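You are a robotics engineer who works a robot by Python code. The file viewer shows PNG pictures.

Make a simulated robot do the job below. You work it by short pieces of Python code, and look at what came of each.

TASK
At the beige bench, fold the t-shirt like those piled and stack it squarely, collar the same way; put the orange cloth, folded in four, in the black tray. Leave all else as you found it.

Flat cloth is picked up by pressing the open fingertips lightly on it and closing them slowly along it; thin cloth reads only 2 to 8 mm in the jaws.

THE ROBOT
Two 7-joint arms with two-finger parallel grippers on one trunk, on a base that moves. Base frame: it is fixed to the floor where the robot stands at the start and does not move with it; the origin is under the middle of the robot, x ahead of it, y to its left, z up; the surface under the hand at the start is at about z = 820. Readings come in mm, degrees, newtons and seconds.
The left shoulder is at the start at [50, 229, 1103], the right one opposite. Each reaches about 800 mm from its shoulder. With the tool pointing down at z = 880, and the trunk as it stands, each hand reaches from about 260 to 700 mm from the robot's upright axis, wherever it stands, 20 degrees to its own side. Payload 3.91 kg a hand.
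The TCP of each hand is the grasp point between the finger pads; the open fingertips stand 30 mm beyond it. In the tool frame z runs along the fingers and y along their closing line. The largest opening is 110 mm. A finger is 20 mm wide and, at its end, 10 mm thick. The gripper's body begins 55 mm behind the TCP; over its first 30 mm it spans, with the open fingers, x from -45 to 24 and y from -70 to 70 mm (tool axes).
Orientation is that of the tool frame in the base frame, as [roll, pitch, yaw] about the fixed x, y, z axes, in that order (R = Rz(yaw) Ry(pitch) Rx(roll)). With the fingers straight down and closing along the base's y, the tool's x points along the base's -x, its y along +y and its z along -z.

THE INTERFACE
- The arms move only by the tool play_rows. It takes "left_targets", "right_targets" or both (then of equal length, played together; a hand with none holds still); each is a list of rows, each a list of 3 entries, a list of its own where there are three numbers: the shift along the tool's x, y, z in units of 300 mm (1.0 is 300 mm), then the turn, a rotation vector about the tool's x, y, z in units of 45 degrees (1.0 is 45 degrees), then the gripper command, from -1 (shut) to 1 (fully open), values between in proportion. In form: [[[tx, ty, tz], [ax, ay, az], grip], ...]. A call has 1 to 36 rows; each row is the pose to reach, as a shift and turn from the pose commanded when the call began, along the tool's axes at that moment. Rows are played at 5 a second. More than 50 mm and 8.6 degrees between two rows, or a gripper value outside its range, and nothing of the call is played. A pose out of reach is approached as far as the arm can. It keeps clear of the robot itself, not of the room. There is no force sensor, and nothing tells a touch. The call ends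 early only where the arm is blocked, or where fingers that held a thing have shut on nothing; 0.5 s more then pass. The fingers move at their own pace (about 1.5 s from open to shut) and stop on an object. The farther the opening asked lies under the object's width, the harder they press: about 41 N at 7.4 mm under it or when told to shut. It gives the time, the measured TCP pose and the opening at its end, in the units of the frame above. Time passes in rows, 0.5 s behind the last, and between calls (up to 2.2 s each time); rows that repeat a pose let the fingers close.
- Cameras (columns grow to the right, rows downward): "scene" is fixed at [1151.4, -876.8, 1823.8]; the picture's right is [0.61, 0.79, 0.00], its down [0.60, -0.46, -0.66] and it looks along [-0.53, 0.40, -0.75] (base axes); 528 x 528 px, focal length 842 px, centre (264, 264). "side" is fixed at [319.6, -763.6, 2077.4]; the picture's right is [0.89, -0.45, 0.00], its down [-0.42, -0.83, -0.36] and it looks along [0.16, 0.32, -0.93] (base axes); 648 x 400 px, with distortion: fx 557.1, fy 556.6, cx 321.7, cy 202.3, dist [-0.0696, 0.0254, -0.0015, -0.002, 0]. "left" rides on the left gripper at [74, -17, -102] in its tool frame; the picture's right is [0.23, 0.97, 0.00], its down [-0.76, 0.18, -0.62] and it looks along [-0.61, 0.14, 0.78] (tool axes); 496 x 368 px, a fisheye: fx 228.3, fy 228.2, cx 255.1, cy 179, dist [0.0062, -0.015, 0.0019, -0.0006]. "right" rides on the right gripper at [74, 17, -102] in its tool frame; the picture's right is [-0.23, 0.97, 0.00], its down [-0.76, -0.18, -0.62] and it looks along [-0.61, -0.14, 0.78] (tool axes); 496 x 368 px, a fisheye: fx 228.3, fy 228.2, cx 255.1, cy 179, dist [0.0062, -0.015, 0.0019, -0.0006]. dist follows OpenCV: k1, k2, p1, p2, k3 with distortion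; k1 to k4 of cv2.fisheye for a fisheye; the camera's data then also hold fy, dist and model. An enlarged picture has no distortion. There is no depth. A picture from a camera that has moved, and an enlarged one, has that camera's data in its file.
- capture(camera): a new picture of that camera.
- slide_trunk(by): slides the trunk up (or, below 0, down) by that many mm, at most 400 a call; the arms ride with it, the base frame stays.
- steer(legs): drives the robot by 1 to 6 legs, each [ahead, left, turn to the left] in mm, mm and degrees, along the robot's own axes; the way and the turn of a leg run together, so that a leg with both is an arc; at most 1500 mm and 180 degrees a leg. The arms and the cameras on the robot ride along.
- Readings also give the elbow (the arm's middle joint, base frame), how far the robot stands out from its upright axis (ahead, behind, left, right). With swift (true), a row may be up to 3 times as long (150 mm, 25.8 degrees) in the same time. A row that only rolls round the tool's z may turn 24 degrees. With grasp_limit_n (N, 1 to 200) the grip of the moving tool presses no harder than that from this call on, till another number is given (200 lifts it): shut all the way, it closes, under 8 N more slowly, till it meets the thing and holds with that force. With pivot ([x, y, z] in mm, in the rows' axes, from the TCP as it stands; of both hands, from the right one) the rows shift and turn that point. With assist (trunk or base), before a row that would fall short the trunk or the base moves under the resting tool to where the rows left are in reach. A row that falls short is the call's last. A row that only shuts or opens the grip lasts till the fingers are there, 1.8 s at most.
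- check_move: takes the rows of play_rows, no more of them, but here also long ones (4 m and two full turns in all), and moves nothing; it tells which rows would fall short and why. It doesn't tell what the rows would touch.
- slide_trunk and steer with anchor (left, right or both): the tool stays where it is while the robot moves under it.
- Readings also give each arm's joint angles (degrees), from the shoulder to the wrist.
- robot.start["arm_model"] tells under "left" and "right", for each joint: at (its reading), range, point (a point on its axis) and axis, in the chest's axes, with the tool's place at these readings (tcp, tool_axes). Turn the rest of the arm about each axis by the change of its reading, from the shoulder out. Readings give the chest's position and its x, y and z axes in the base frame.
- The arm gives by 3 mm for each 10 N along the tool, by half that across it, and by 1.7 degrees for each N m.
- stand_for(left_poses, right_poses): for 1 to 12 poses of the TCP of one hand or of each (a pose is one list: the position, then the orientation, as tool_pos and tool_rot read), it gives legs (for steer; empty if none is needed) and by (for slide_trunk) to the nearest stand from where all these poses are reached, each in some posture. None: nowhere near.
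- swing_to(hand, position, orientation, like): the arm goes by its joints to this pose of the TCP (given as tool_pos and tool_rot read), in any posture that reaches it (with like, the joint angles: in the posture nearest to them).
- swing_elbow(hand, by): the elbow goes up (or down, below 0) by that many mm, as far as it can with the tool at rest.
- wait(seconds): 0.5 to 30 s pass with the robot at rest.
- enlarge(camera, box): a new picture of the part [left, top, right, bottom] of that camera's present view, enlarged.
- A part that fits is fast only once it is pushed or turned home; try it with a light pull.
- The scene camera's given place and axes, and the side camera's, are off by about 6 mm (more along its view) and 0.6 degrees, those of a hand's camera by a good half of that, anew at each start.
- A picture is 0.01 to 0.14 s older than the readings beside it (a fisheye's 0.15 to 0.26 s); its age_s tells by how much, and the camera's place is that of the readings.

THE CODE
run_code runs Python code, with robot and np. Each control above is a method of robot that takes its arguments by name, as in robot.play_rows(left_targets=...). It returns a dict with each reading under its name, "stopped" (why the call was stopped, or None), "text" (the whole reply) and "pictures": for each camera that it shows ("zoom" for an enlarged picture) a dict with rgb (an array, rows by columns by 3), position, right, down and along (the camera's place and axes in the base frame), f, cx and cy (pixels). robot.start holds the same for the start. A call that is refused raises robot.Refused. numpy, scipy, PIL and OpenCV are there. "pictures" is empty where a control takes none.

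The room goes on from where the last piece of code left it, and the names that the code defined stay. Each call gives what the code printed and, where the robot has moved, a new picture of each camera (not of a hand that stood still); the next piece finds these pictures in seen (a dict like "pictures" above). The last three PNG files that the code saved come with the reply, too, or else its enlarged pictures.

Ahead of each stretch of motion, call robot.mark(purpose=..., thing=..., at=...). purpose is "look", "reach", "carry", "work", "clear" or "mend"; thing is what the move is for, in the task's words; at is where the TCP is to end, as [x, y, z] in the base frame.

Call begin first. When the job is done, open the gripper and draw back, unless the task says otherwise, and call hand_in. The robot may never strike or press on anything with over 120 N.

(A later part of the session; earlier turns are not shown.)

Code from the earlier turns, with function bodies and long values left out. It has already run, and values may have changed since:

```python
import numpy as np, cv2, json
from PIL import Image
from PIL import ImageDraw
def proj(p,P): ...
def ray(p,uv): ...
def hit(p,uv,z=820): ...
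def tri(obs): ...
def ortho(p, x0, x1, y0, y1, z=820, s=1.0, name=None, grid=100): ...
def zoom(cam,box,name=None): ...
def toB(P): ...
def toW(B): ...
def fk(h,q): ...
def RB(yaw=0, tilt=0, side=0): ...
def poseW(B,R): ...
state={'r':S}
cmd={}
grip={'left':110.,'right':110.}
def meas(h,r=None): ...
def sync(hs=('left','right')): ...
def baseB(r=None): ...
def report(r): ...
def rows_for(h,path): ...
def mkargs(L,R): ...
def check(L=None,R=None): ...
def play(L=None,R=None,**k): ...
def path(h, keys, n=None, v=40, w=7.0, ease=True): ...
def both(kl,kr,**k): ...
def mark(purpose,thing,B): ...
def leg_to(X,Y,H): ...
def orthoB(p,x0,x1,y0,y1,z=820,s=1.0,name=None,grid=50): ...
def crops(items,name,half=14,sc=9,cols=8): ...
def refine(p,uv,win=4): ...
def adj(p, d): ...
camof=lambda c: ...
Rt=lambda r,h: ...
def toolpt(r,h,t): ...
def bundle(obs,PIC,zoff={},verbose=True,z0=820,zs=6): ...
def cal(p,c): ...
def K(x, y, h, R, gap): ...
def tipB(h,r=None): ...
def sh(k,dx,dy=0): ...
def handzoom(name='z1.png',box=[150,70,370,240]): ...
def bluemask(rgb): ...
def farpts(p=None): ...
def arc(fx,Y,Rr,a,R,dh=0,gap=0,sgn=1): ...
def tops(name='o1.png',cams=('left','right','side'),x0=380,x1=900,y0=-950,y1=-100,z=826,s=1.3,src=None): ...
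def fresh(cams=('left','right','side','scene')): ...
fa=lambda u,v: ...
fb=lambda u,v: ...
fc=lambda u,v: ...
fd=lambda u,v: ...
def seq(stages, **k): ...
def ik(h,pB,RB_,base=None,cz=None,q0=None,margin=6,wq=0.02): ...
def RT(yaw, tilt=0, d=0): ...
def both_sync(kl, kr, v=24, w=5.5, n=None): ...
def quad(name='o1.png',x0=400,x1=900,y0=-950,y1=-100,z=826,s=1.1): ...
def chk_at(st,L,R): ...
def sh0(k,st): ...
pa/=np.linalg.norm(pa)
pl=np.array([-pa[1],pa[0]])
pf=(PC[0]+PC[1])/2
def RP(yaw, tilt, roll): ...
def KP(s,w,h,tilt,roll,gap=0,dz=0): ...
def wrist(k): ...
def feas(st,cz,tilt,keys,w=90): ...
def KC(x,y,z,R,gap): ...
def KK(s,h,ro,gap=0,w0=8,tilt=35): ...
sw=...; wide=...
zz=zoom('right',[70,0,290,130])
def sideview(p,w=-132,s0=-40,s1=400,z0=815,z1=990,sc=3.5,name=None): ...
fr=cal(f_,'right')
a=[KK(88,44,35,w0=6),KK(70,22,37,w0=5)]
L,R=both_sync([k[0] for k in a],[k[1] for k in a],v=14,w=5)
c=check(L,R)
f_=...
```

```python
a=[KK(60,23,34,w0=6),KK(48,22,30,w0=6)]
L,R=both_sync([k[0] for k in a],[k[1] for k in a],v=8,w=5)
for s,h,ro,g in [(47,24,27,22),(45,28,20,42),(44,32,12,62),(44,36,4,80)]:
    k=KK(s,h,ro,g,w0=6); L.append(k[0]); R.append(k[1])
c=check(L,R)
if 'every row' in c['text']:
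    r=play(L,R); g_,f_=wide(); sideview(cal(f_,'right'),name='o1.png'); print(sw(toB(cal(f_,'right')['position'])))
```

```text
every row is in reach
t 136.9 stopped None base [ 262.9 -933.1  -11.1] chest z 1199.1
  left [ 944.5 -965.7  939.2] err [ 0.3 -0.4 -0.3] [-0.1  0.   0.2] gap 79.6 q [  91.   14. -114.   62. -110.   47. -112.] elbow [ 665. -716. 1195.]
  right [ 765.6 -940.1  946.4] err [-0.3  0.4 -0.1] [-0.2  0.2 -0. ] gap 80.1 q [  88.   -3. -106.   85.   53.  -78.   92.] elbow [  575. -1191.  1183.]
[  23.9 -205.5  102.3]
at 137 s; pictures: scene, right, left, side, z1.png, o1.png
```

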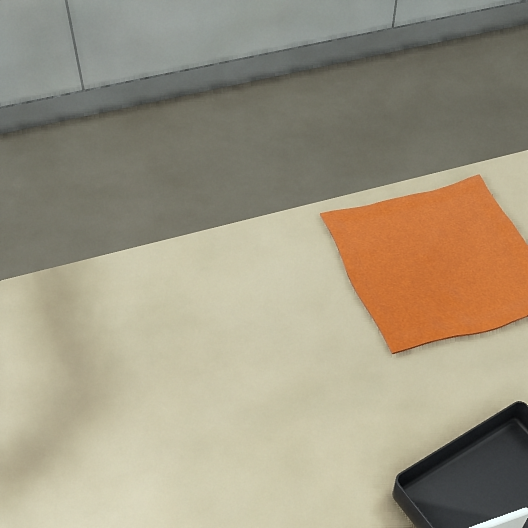

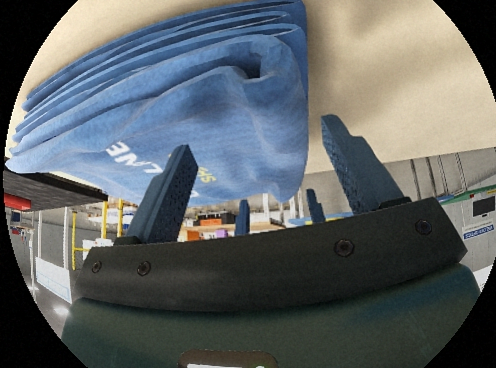

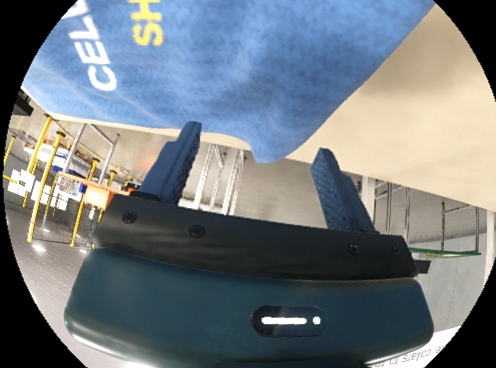

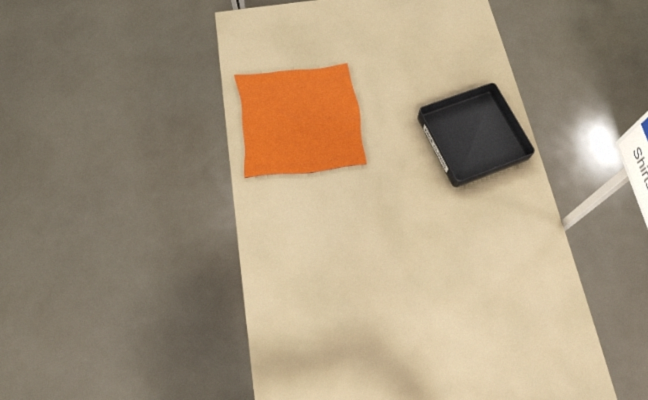

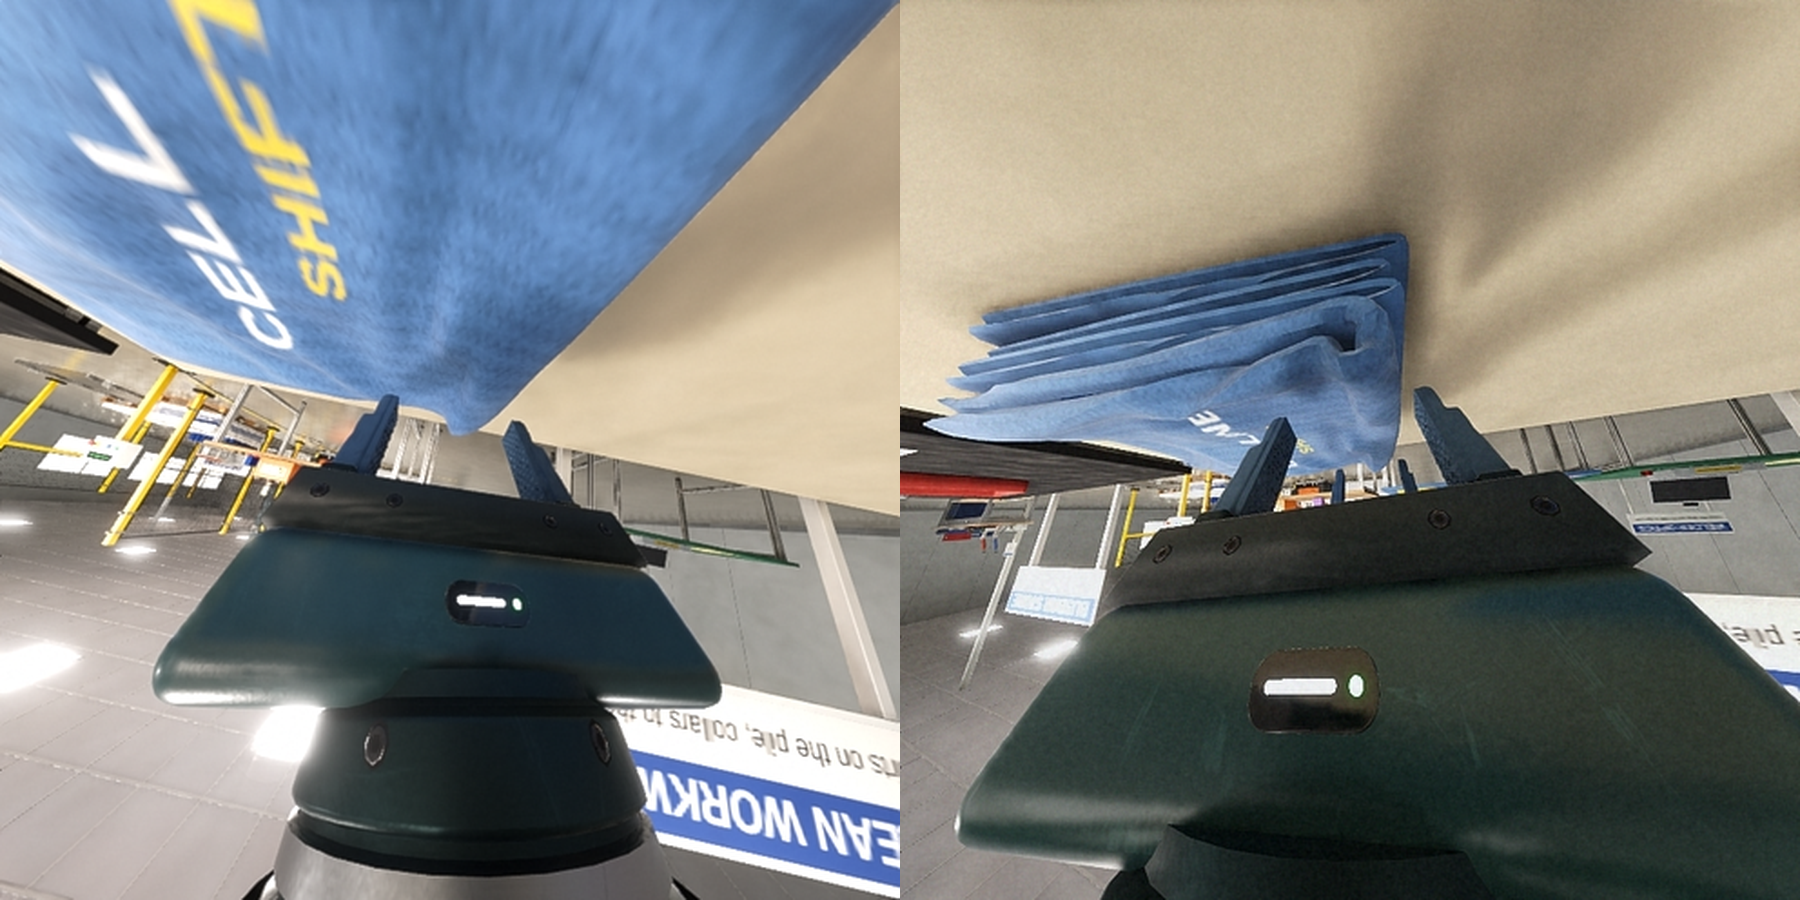

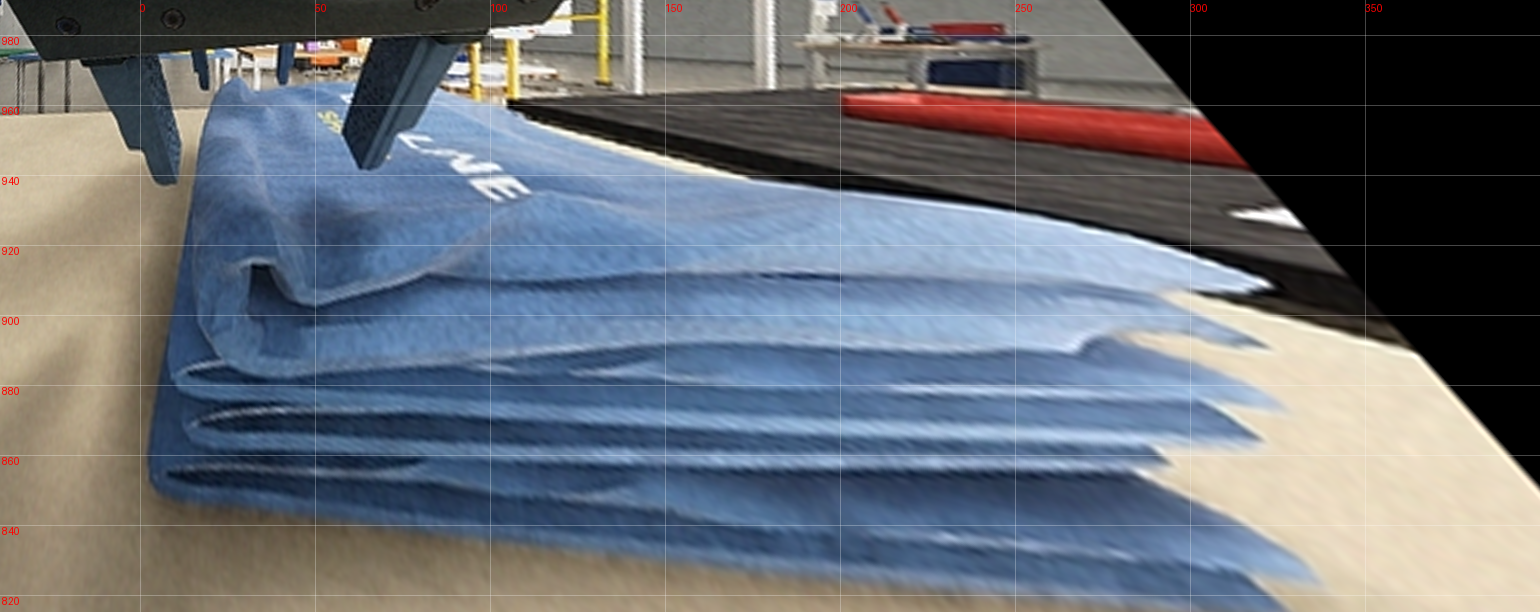

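```python
a=[KK(42,33,-9,80,w0=12),KK(10,33,-14,80,w0=14),KK(-35,33,-16,80,w0=14),KK(-50,70,-12,80,w0=8,tilt=33)]
kl=[k[0] for k in a]+[K(860,-800,220,RP(-15,20,12),70),K(820,-790,300,RP(-30,15,22),60)]
kr=[k[1] for k in a]+[K(690,-950,220,RP(-8,22,0),70),K(660,-1060,290,RP(-8,18,0),60)]
L,R=both_sync(kl,kr,v=24,w=5.5); print(len(L)); c=check(L,R)
def pileview(Q,name='o1.png',z=900):
    ims=[]
    for h,dz in(('left',0),('right',7)):
        im=orthoB(cal(Q[h],h),650,1060,-1330,-850,z=z+dz,s=1.9); d=ImageDraw.Draw(im)
        pts=[pf+pa*s+pl*w for s,w in[(8,-132),(8,132),(327,132),(327,-132),(8,-132)]]
        d.line([((-850-p[1])*1.9,(1060-p[0])*1.9) for p in pts],fill=(255,0,0)); ims.append(im)
    W=Image.new('RGB',(ims[0].width*2,ims[0].height)); W.paste(ims[0],(0,0)); W.paste(ims[1],(ims[0].width,0)); W.save(name)
if 'every row' in c['text']:
    mark('clear','t-shirt',kl[-1][0])
    r=play(L,R); pileview(fresh(('left','right')))
```

```text
26
every row is in reach
t 142.6 stopped None base [ 262.9 -933.1  -11.1] chest z 1199.1
  left [ 818.7 -776.2 1162.7] err [ 0.   0.5 -0.3] [ 0.1  0.  -0.1] gap 60.8 q [ 113.   55. -100.   85.  -60.   81. -165.] elbow [ 578. -513. 1273.]
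  right [  650.3 -1057.8  1140.5] err [-0.5  0.9  0.2] [-0.3 -0.1  0.3] gap 61.1 q [103.  26. -80. 114.  89. -98.  84.] elbow [  516. -1335.  1266.]
at 143 s; pictures: scene, right, left, side, o1.png
```

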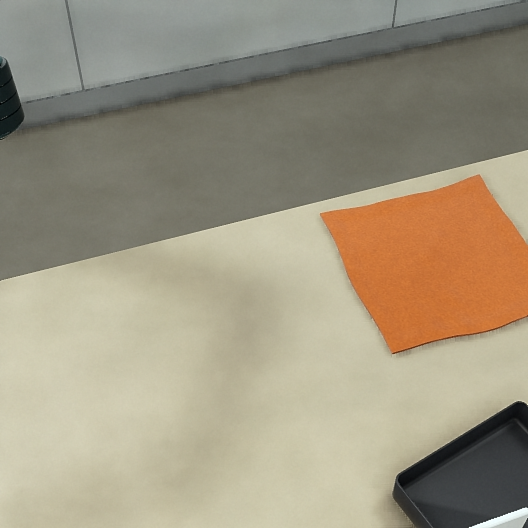

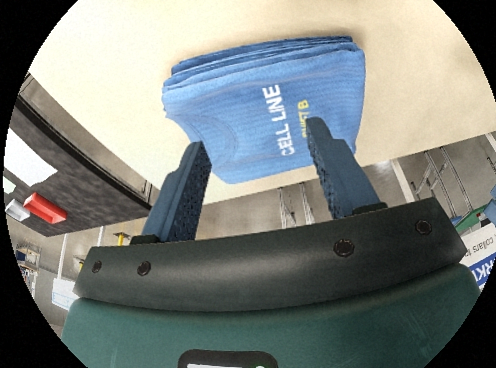

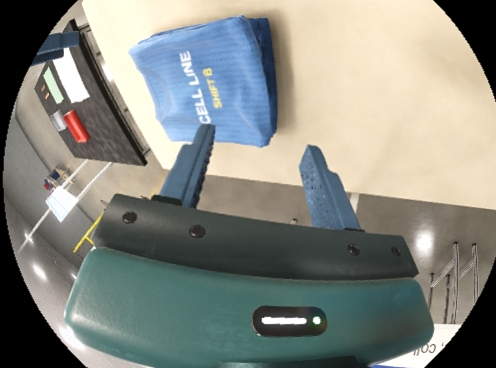

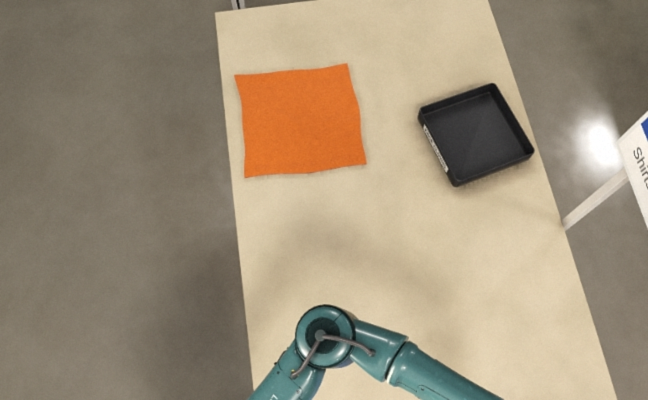

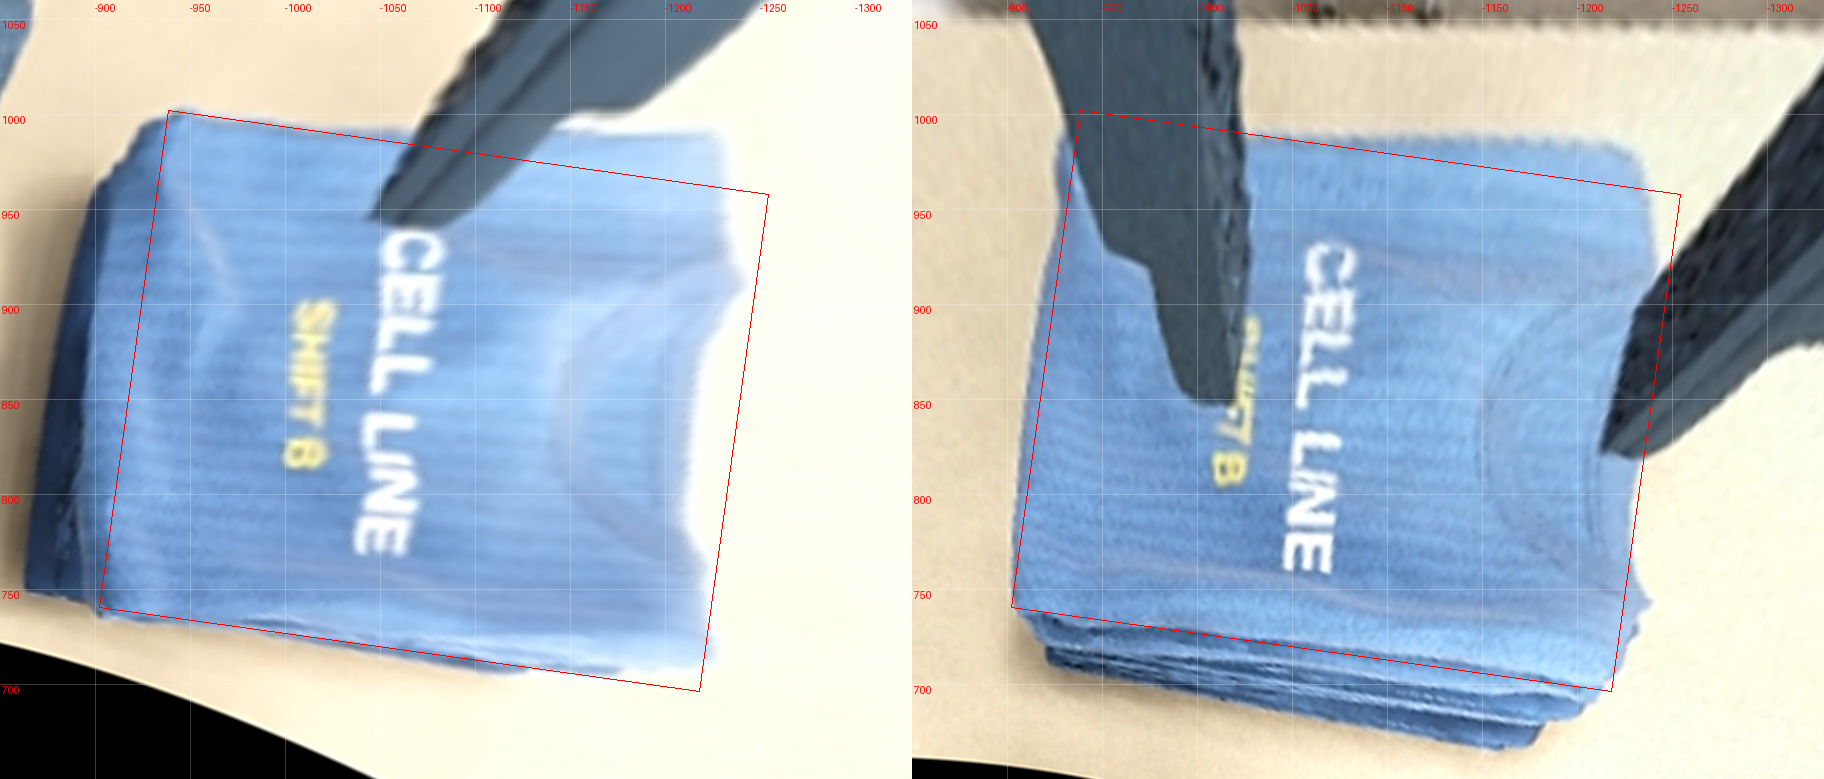

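```python
zA=zoom('left',[122,8,285,155]); zB=zoom('right',[155,28,372,192])
W=Image.new('RGB',(1984,992)); W.paste(Image.fromarray(zA['rgb']).resize((992,992),Image.LANCZOS),(0,0)); W.paste(Image.fromarray(zB['rgb']).resize((992,992),Image.LANCZOS),(992,0)); W.save('z1.png')
```

```text
at 143 s; pictures: z1.png
```

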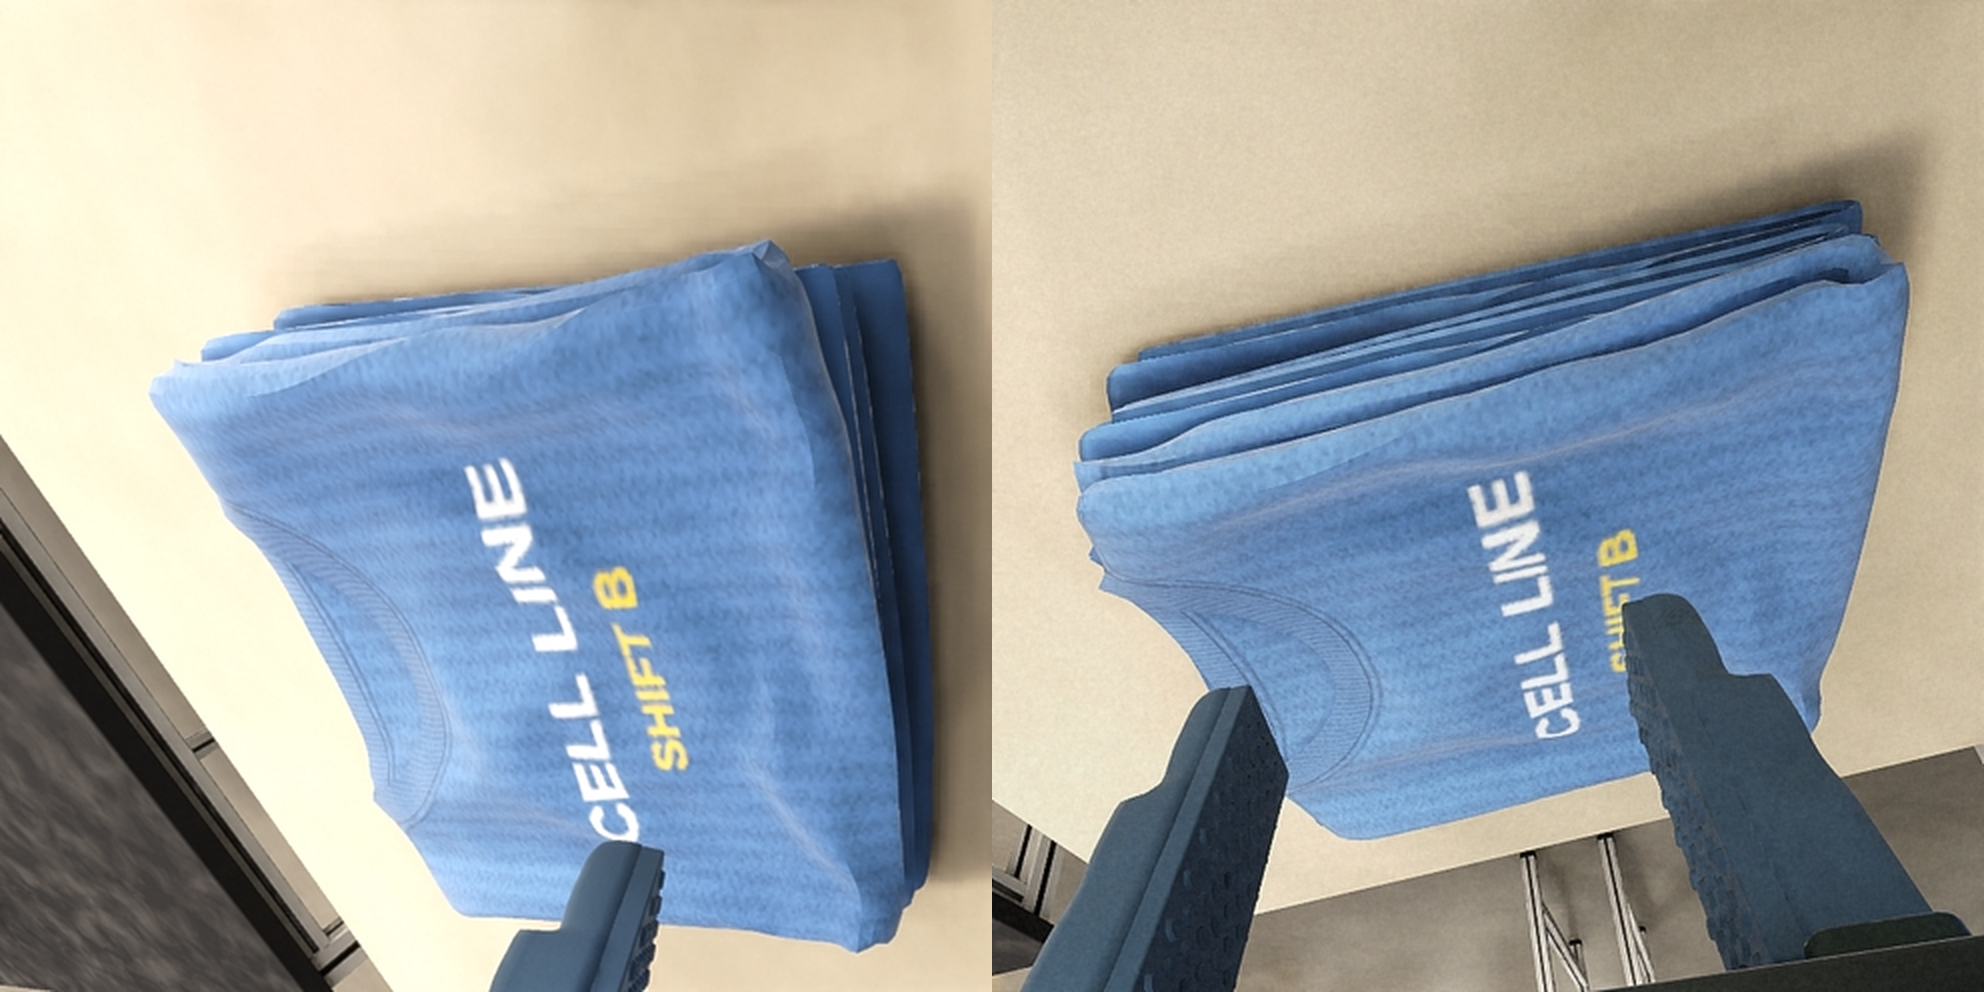

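```python
A=cal(zA,'left'); B=cal(zB,'right'); B=dict(B); B['position']=B['position']-np.array([0,0,7.])
for n,a,b in [('near shoulder',(152,385),(1080,497)),('near hem',(177,361),(1075,463)),('pile shoulder',(202,350),(1080,437)),('near fold top',(757,255),(1850,282)),('E',(515,458),(1530,472)),('C',(615,842),(1555,742)),('B',(612,567),(1617,531)),('far shoulder',(460,915),(1338,838)),('collar near',(226,517),(1100,585)),('neck low',(455,725),(1385,690))]:
    X,e=tri([(A,np.array(a)/2),(B,(np.array(b)-[992,0])/2)]); print(n,sw(toB(X)),e)
print('far collar tip',[sw(toB(hit(A,(374/2,797/2),z))) for z in (885,895)])
print('far fold',[sw(toB(hit(A,(885/2,942/2),z))) for z in (895,905)])
```

```text
near shoulder [ 328.2 -121.9   18.5] [np.float64(2.9), np.float64(2.9)]
near hem [ 331.4 -126.8   -0.7] [np.float64(2.2), np.float64(2.2)]
pile shoulder [ 331.  -128.7  -15.8] [np.float64(2.8), np.float64(2.8)]
near fold top [  22.7 -130.9    8.6] [np.float64(3.2), np.float64(3.2)]
E [145.  -82.7   9.2] [np.float64(0.5), np.float64(0.5)]
C [152.   90.9  17.6] [np.float64(0.5), np.float64(0.5)]
B [109.8 -42.8  10.2] [np.float64(1.4), np.float64(1.4)]
far shoulder [315.2 172.4   5.5] [np.float64(2.4), np.float64(2.4)]
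collar near [360.8 -62.3  -7. ] [np.float64(3.2), np.float64(3.2)]
neck low [241.9  34.6   7.3] [np.float64(3.7), np.float64(3.7)]
far collar tip [array([343.2,  91.5,   6. ]), array([328.7,  84.5,  16. ])]
far fold [array([  1.4, 129.9,  16. ]), array([ -3.6, 121.6,  26. ])]
at 143 s; pictures: none, as the robot has not moved
```

```python
zT=zoom('side',[405,72,550,197]); zU=zoom('scene',[385,392,528,528])
W=Image.new('RGB',(1900,860)); W.paste(Image.fromarray(zT['rgb']).resize((1296,796),Image.LANCZOS),(0,0)); W.paste(Image.fromarray(zU['rgb']),(1300,0)); W.save('z1.png')
zC=zoom('side',[225,55,375,185]); orthoB(cal(zC,'side'),400,800,-100,320,z=822,s=2.5,name='o1.png')
```

```text
at 143 s; pictures: z1.png, o1.png
```

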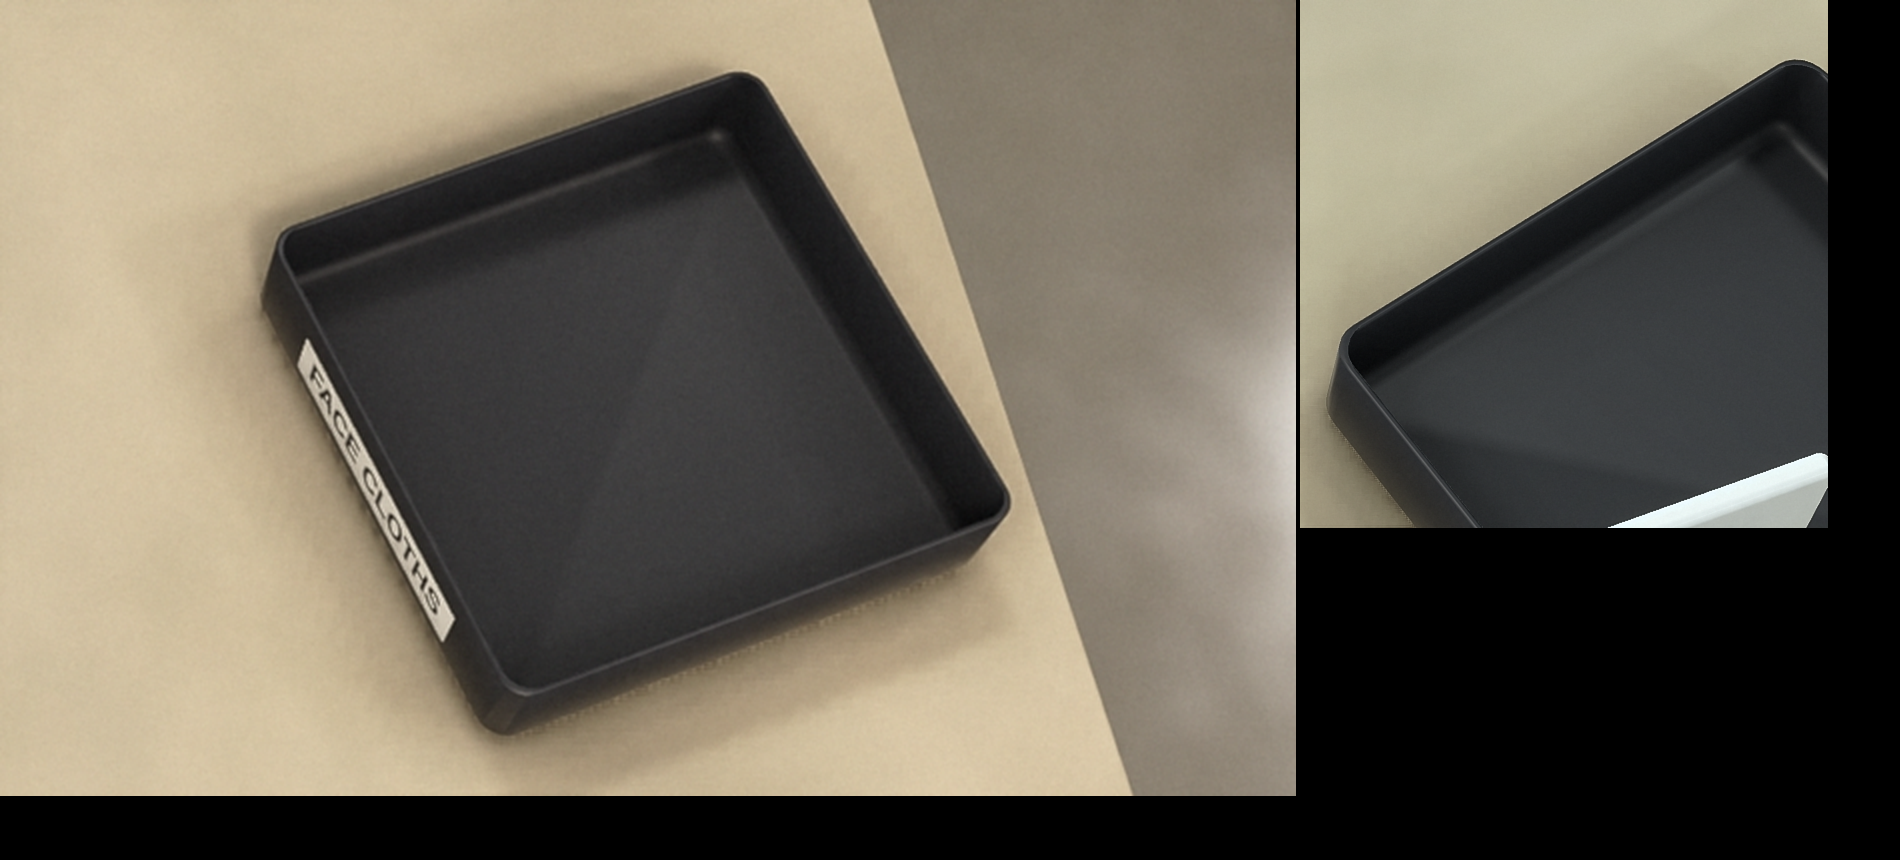

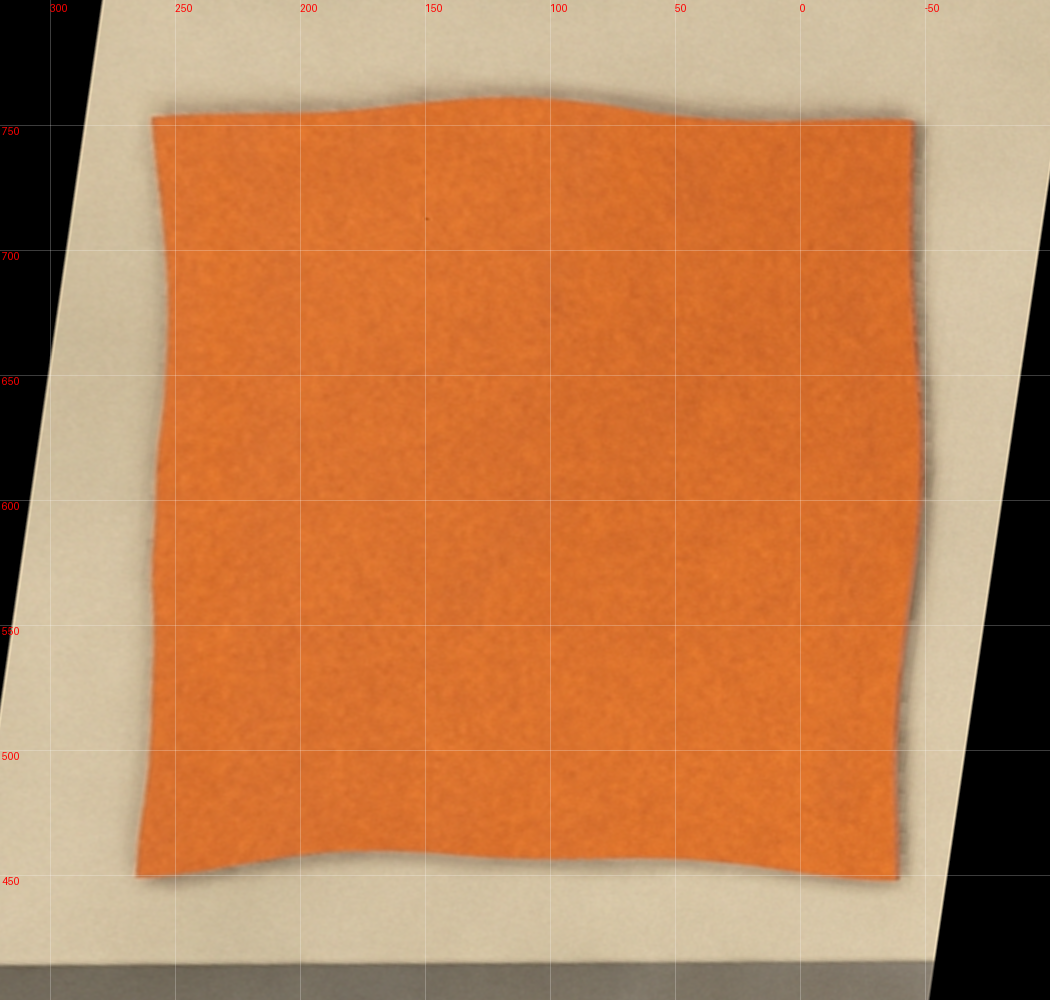

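```python
T=cal(zT,'side'); U=cal(zU,'scene')
for a,b in [((519,693),(41,338)),((283,233),(505,60))]:
    X,e=tri([(T,np.array(a)/2),(U,b)]); print(toB(X),e)
for z in (865,872):
    C=np.array([toB(hit(T,np.array(uv)/2,z)) for uv in [(274,233),(755,63),(1017,512),(514,701)]]); print(z,C[:,:2],C.mean(0),np.linalg.norm(C-np.roll(C,1,0),axis=1))
print('foot',toB(hit(T,(492/2,741/2),819)),toB(hit(T,(257/2,298/2),819)))
cL=np.array([491,212.]); cR=np.array([488,13.])
chk_at([200,110,0],[K(620,300,160,RB(30,5),60),K(*cL,40,RB(90),56),K(*cL,0,RB(90),56),K(560,212,60,RB(90),0),K(690,208,30,RT(90,-20),0),K(700,208,20,RT(90,15),76),K(810,208,12,RT(90,25),76)],
 [K(560,30,160,RB(40,5),60),K(*cR,40,RB(90),56),K(*cR,0,RB(90),56),K(560,12,60,RB(90),0),K(690,8,30,RT(90,-20),0),K(700,8,20,RT(90,15),76),K(810,8,19,RT(90,25),76)])
```

```text
[ 952.1 -141.8  868.2] [np.float64(0.3), np.float64(0.3)]
[906.7  66.3 867. ] [np.float64(1.9), np.float64(1.9)]
865 [[ 903.9   70.2]
 [1115.8  120.5]
 [1162.7  -93.5]
 [ 950.6 -143.2]] [1033.2  -11.5  865. ] [218.4 217.8 219.  217.8]
872 [[ 901.9   66.2]
 [1112.5  116.2]
 [1159.1  -96.5]
 [ 948.2 -145.9]] [1030.4  -15.   872. ] [217.1 216.5 217.7 216.6]
foot [ 953.5 -140.4  819. ] [904.1  67.3 819. ]
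every row is in reach
at 143 s; pictures: scene, side
```

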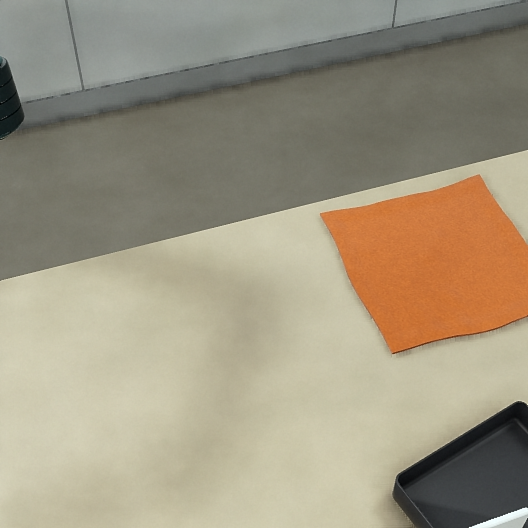

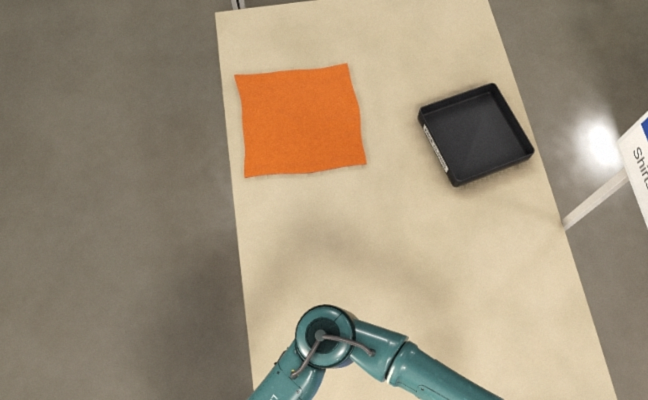

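```python
cL=np.array([496,212.]); cR=np.array([491,13.]); R9=RB(90)
mark('reach','orange cloth',K(*cL,0,R9,52)[0])
r=robot.steer(legs=[leg_to(200,110,0)]); state['r']=r; sync(); report(r)
if not r['stopped']:
    L,R=both_sync([K(600,270,170,RB(30,6),56),K(510,218,65,RB(82,0),52),K(*cL,26,R9,52)],[K(545,35,170,RB(40,8),56),K(497,15,72,RB(84,0),52),K(*cR,33,R9,52)],v=36,w=6.6)
    print(len(L)); c=check(L,R)
    if 'every row' in c['text']:
        r=play(L,R); Q=fresh(('left','right'))
        a=orthoB(cal(Q['left'],'left'),410,600,-80,320,z=821,s=3); b=orthoB(cal(Q['right'],'right'),410,600,-80,320,z=828,s=3)
        W=Image.new('RGB',(a.width,a.height*2)); W.paste(a,(0,0)); W.paste(b,(0,a.height)); W.save('o1.png')
```

```text
t 151.7 stopped None base [197.5 103.5   0.5] chest z 1199.0
  left [ 715.5  361.2 1162.7] err [0. 0. 0.] [0. 0. 0.] gap 60.8 q [ 113.   55. -100.   85.  -60.   81. -165.] elbow [ 428.  573. 1273.]
  right [ 605.4   52.  1140.2] err [0. 0. 0.] [0. 0. 0.] gap 61.1 q [103.  26. -80. 114.  89. -98.  84.] elbow [ 528. -246. 1266.]
22
every row is in reach
t 157.1 stopped None base [197.5 103.4   0.5] chest z 1199.3
  left [495.9 212.3 875.2] err [-0.1  0.3  0.2] [-0.  0.  0.] gap 51.9 q [  94.   31. -124.  128. -108.   63.   10.] elbow [ 523.  476. 1206.]
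  right [491.2  13.3 882.3] err [0.2 0.3 0.3] [0.1 0.  0.1] gap 52.1 q [  76.   33. -104.  127.   68.  -80.    7.] elbow [ 510. -281. 1131.]
at 157 s; pictures: scene, right, left, side, o1.png
```

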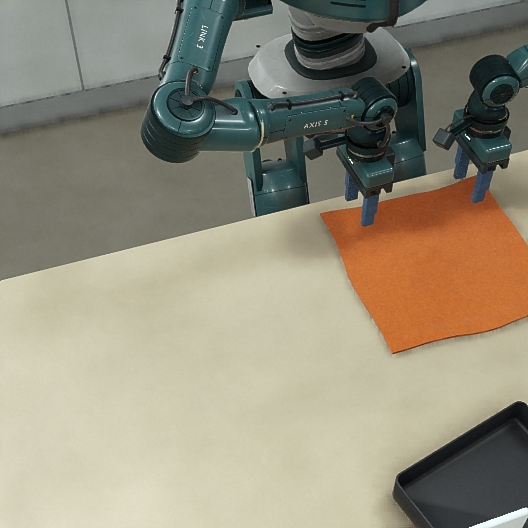

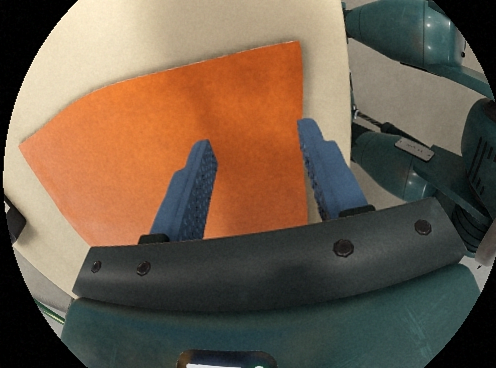

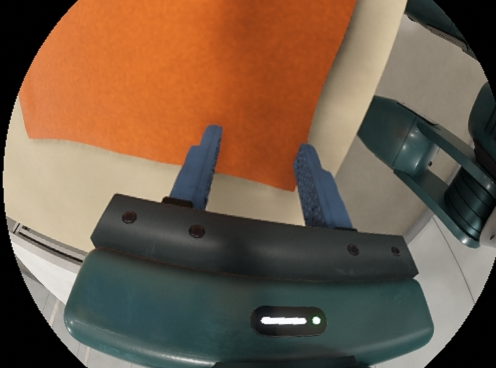

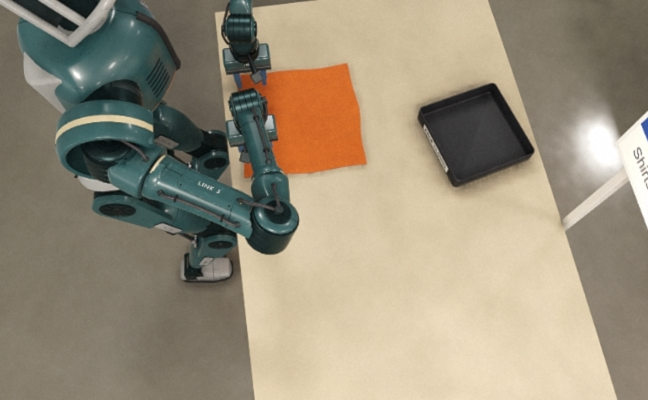

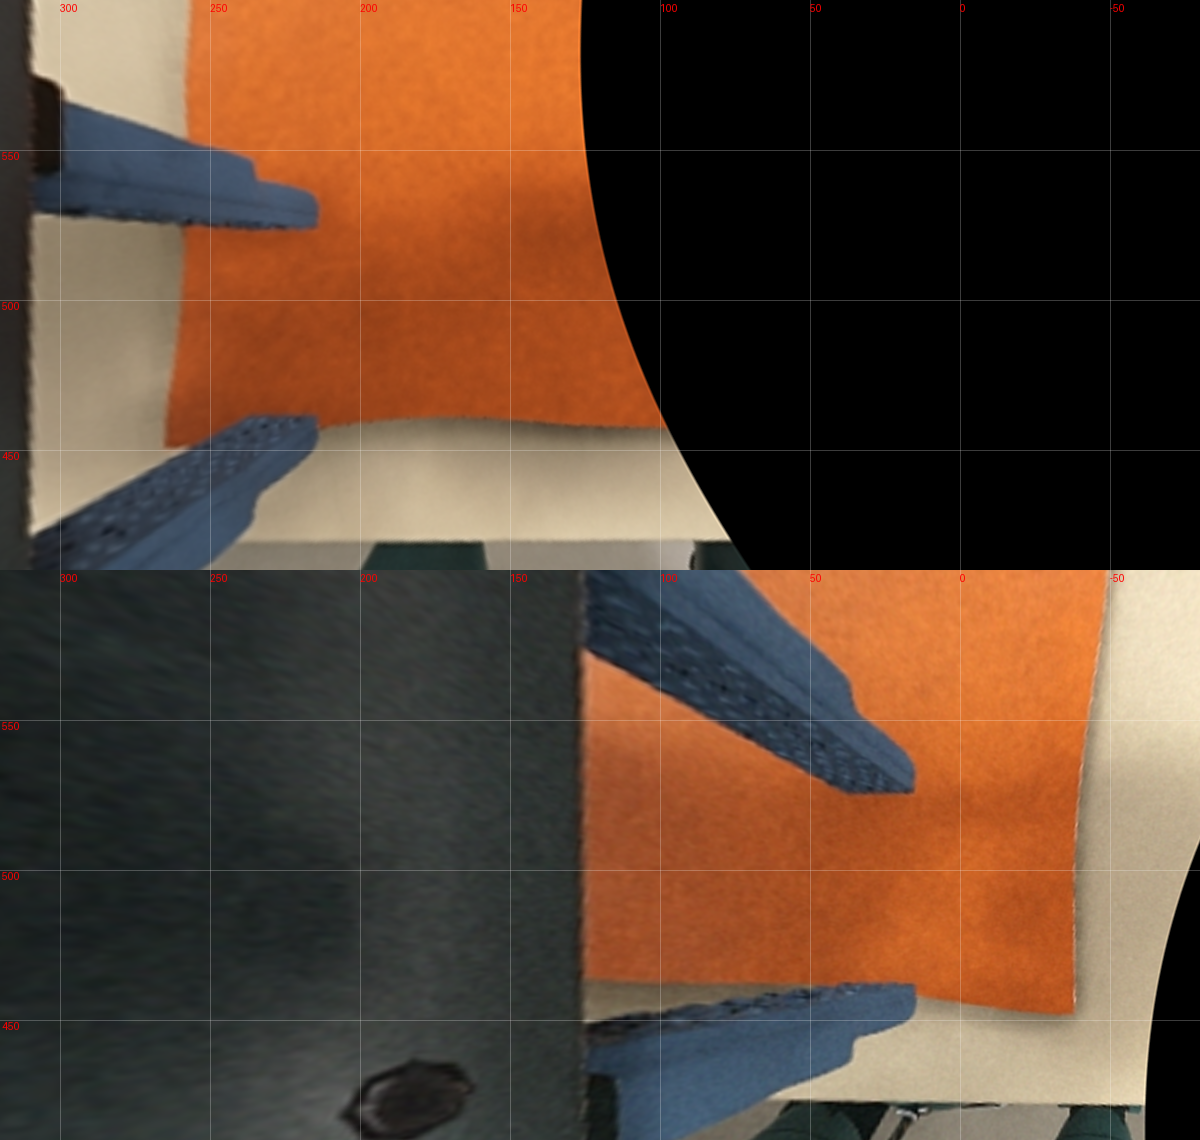

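```python
cL=np.array([497,212.]); cR=np.array([497,13.])
L=[K(*cL,h,R9,52) for h in (15,7,2,-1.5)]; R=[K(*cR,h+7,R9,52) for h in (15,7,2,-1.5)]
gaps=[45,38,31,24,17,10,3,0,0]; nn=np.array([1,0.])
L+=[K(*(cL+nn*(52-g)*0.42),-1.5,R9,g) for g in gaps]; R+=[K(*(cR+nn*(52-g)*0.42),5.5,R9,g) for g in gaps]
mark('work','orange cloth',L[-1][0])
r=play(L,R); print(tipB('left'),tipB('right')); handzoom()
```

```text
t 160.0 stopped None base [197.5 103.4   0.5] chest z 1198.4
  left [517.8 211.7 851.5] err [-1.  -0.3  4. ] [-0.2  0.3 -0.4] gap 4.2 q [  92.   30. -125.  121. -108.   60.    5.] elbow [ 526.  471. 1195.]
  right [517.3  13.9 856.7] err [-1.6  0.9  2.2] [ 0.3 -0.   0. ] gap 3.9 q [  75.   32. -106.  120.   67.  -76.    2.] elbow [ 510. -278. 1123.]
[517.7 211.6 821.5] [517.3  14.1 826.7]
at 160 s; pictures: scene, right, left, side, z1.png
```

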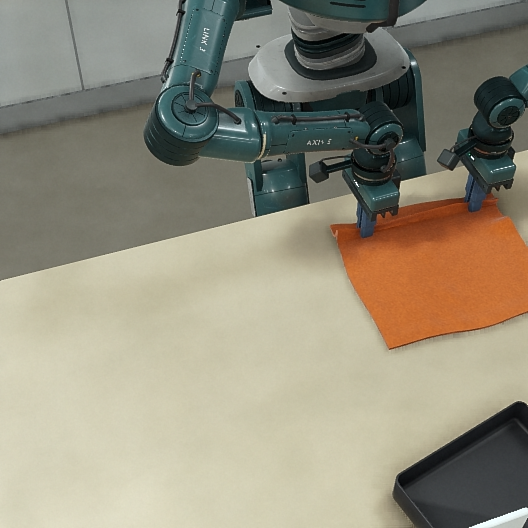

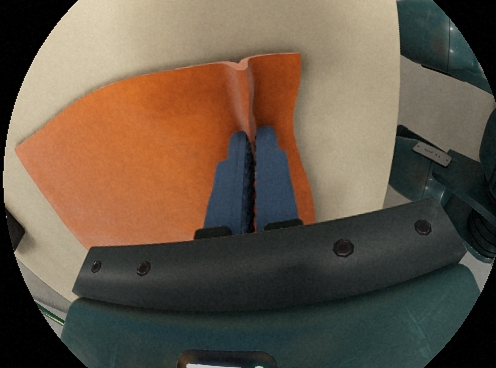

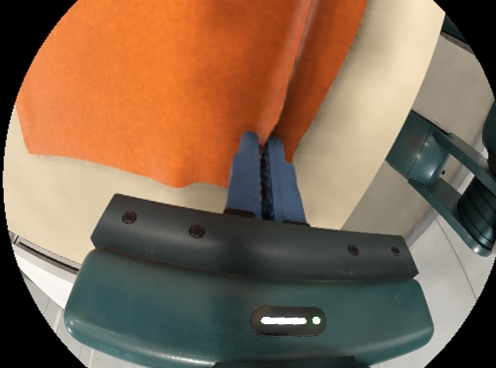

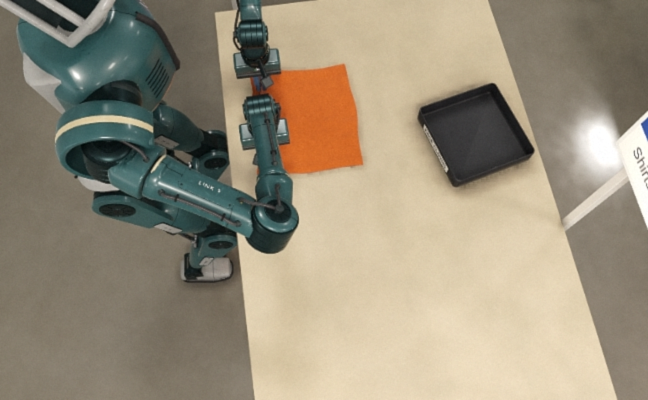

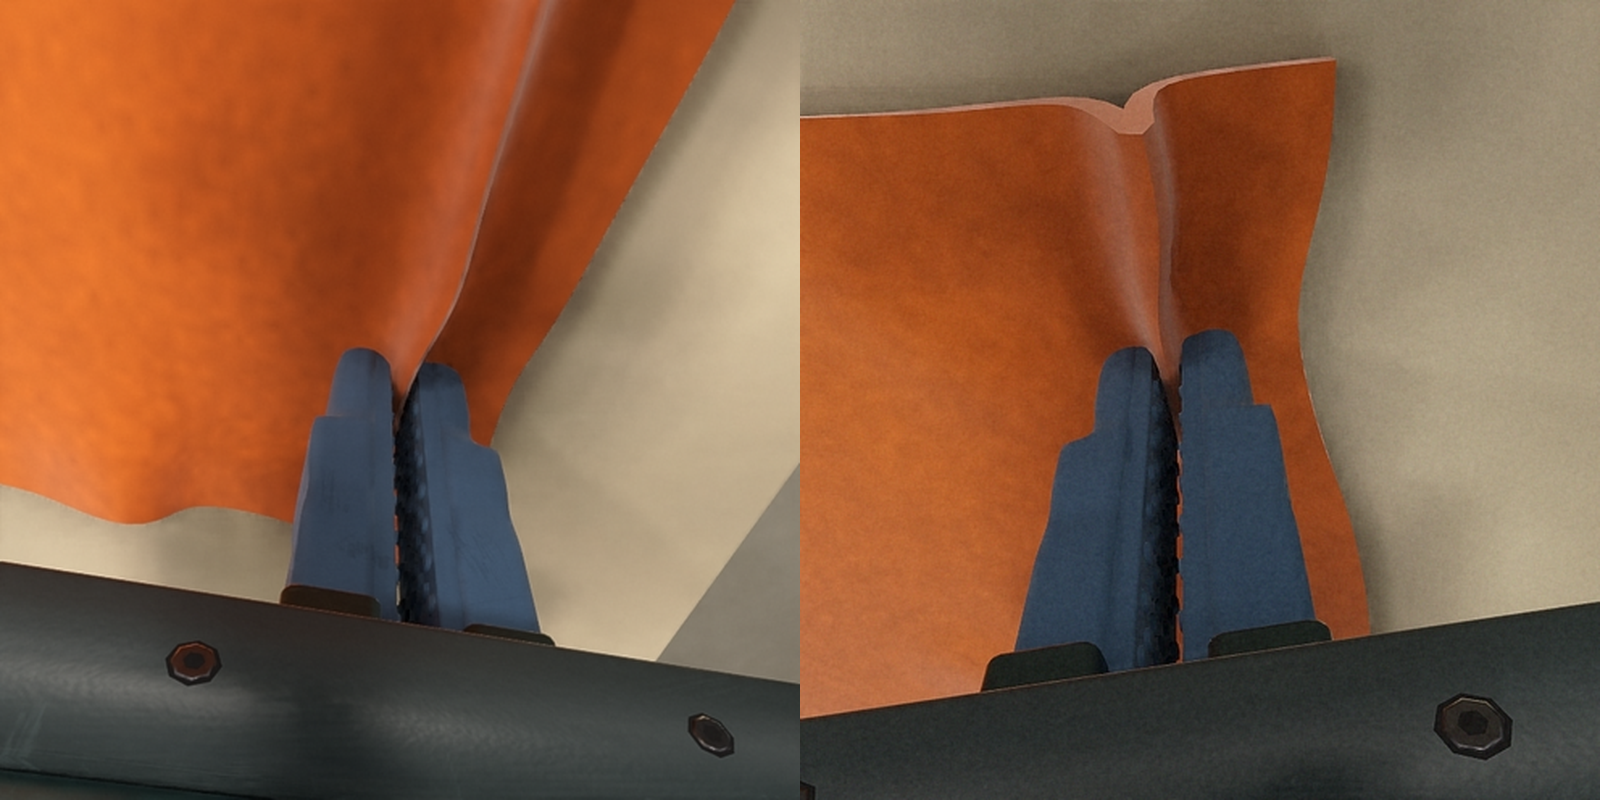

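```python
print(tipB('left'),tipB('right'),baseB())
```

```text
[517.7 211.6 821.5] [517.3  14.1 826.7] [197.5 103.4   0.5]
at 160 s; pictures: none, as the robot has not moved
```

```python
Q=quad('o1.png',430,830,-110,330,822,1.8)
Image.fromarray(Q['side']['rgb']).resize((1296,800),Image.LANCZOS).save('s1.png')
Image.fromarray(Q['scene']['rgb']).resize((1056,1056),Image.LANCZOS).save('s2.png')
print(cmd, grip)
```

```text
{'left': (array([518.8, 212. , 847.5]), array([[-0., -1.,  0.],
       [-1.,  0.,  0.],
       [ 0.,  0., -1.]])), 'right': (array([518.8,  13. , 854.5]), array([[-0., -1.,  0.],
       [-1.,  0.,  0.],
       [ 0.,  0., -1.]]))} {'left': 0, 'right': 0}
at 160 s; pictures: o1.png, s1.png, s2.png
```

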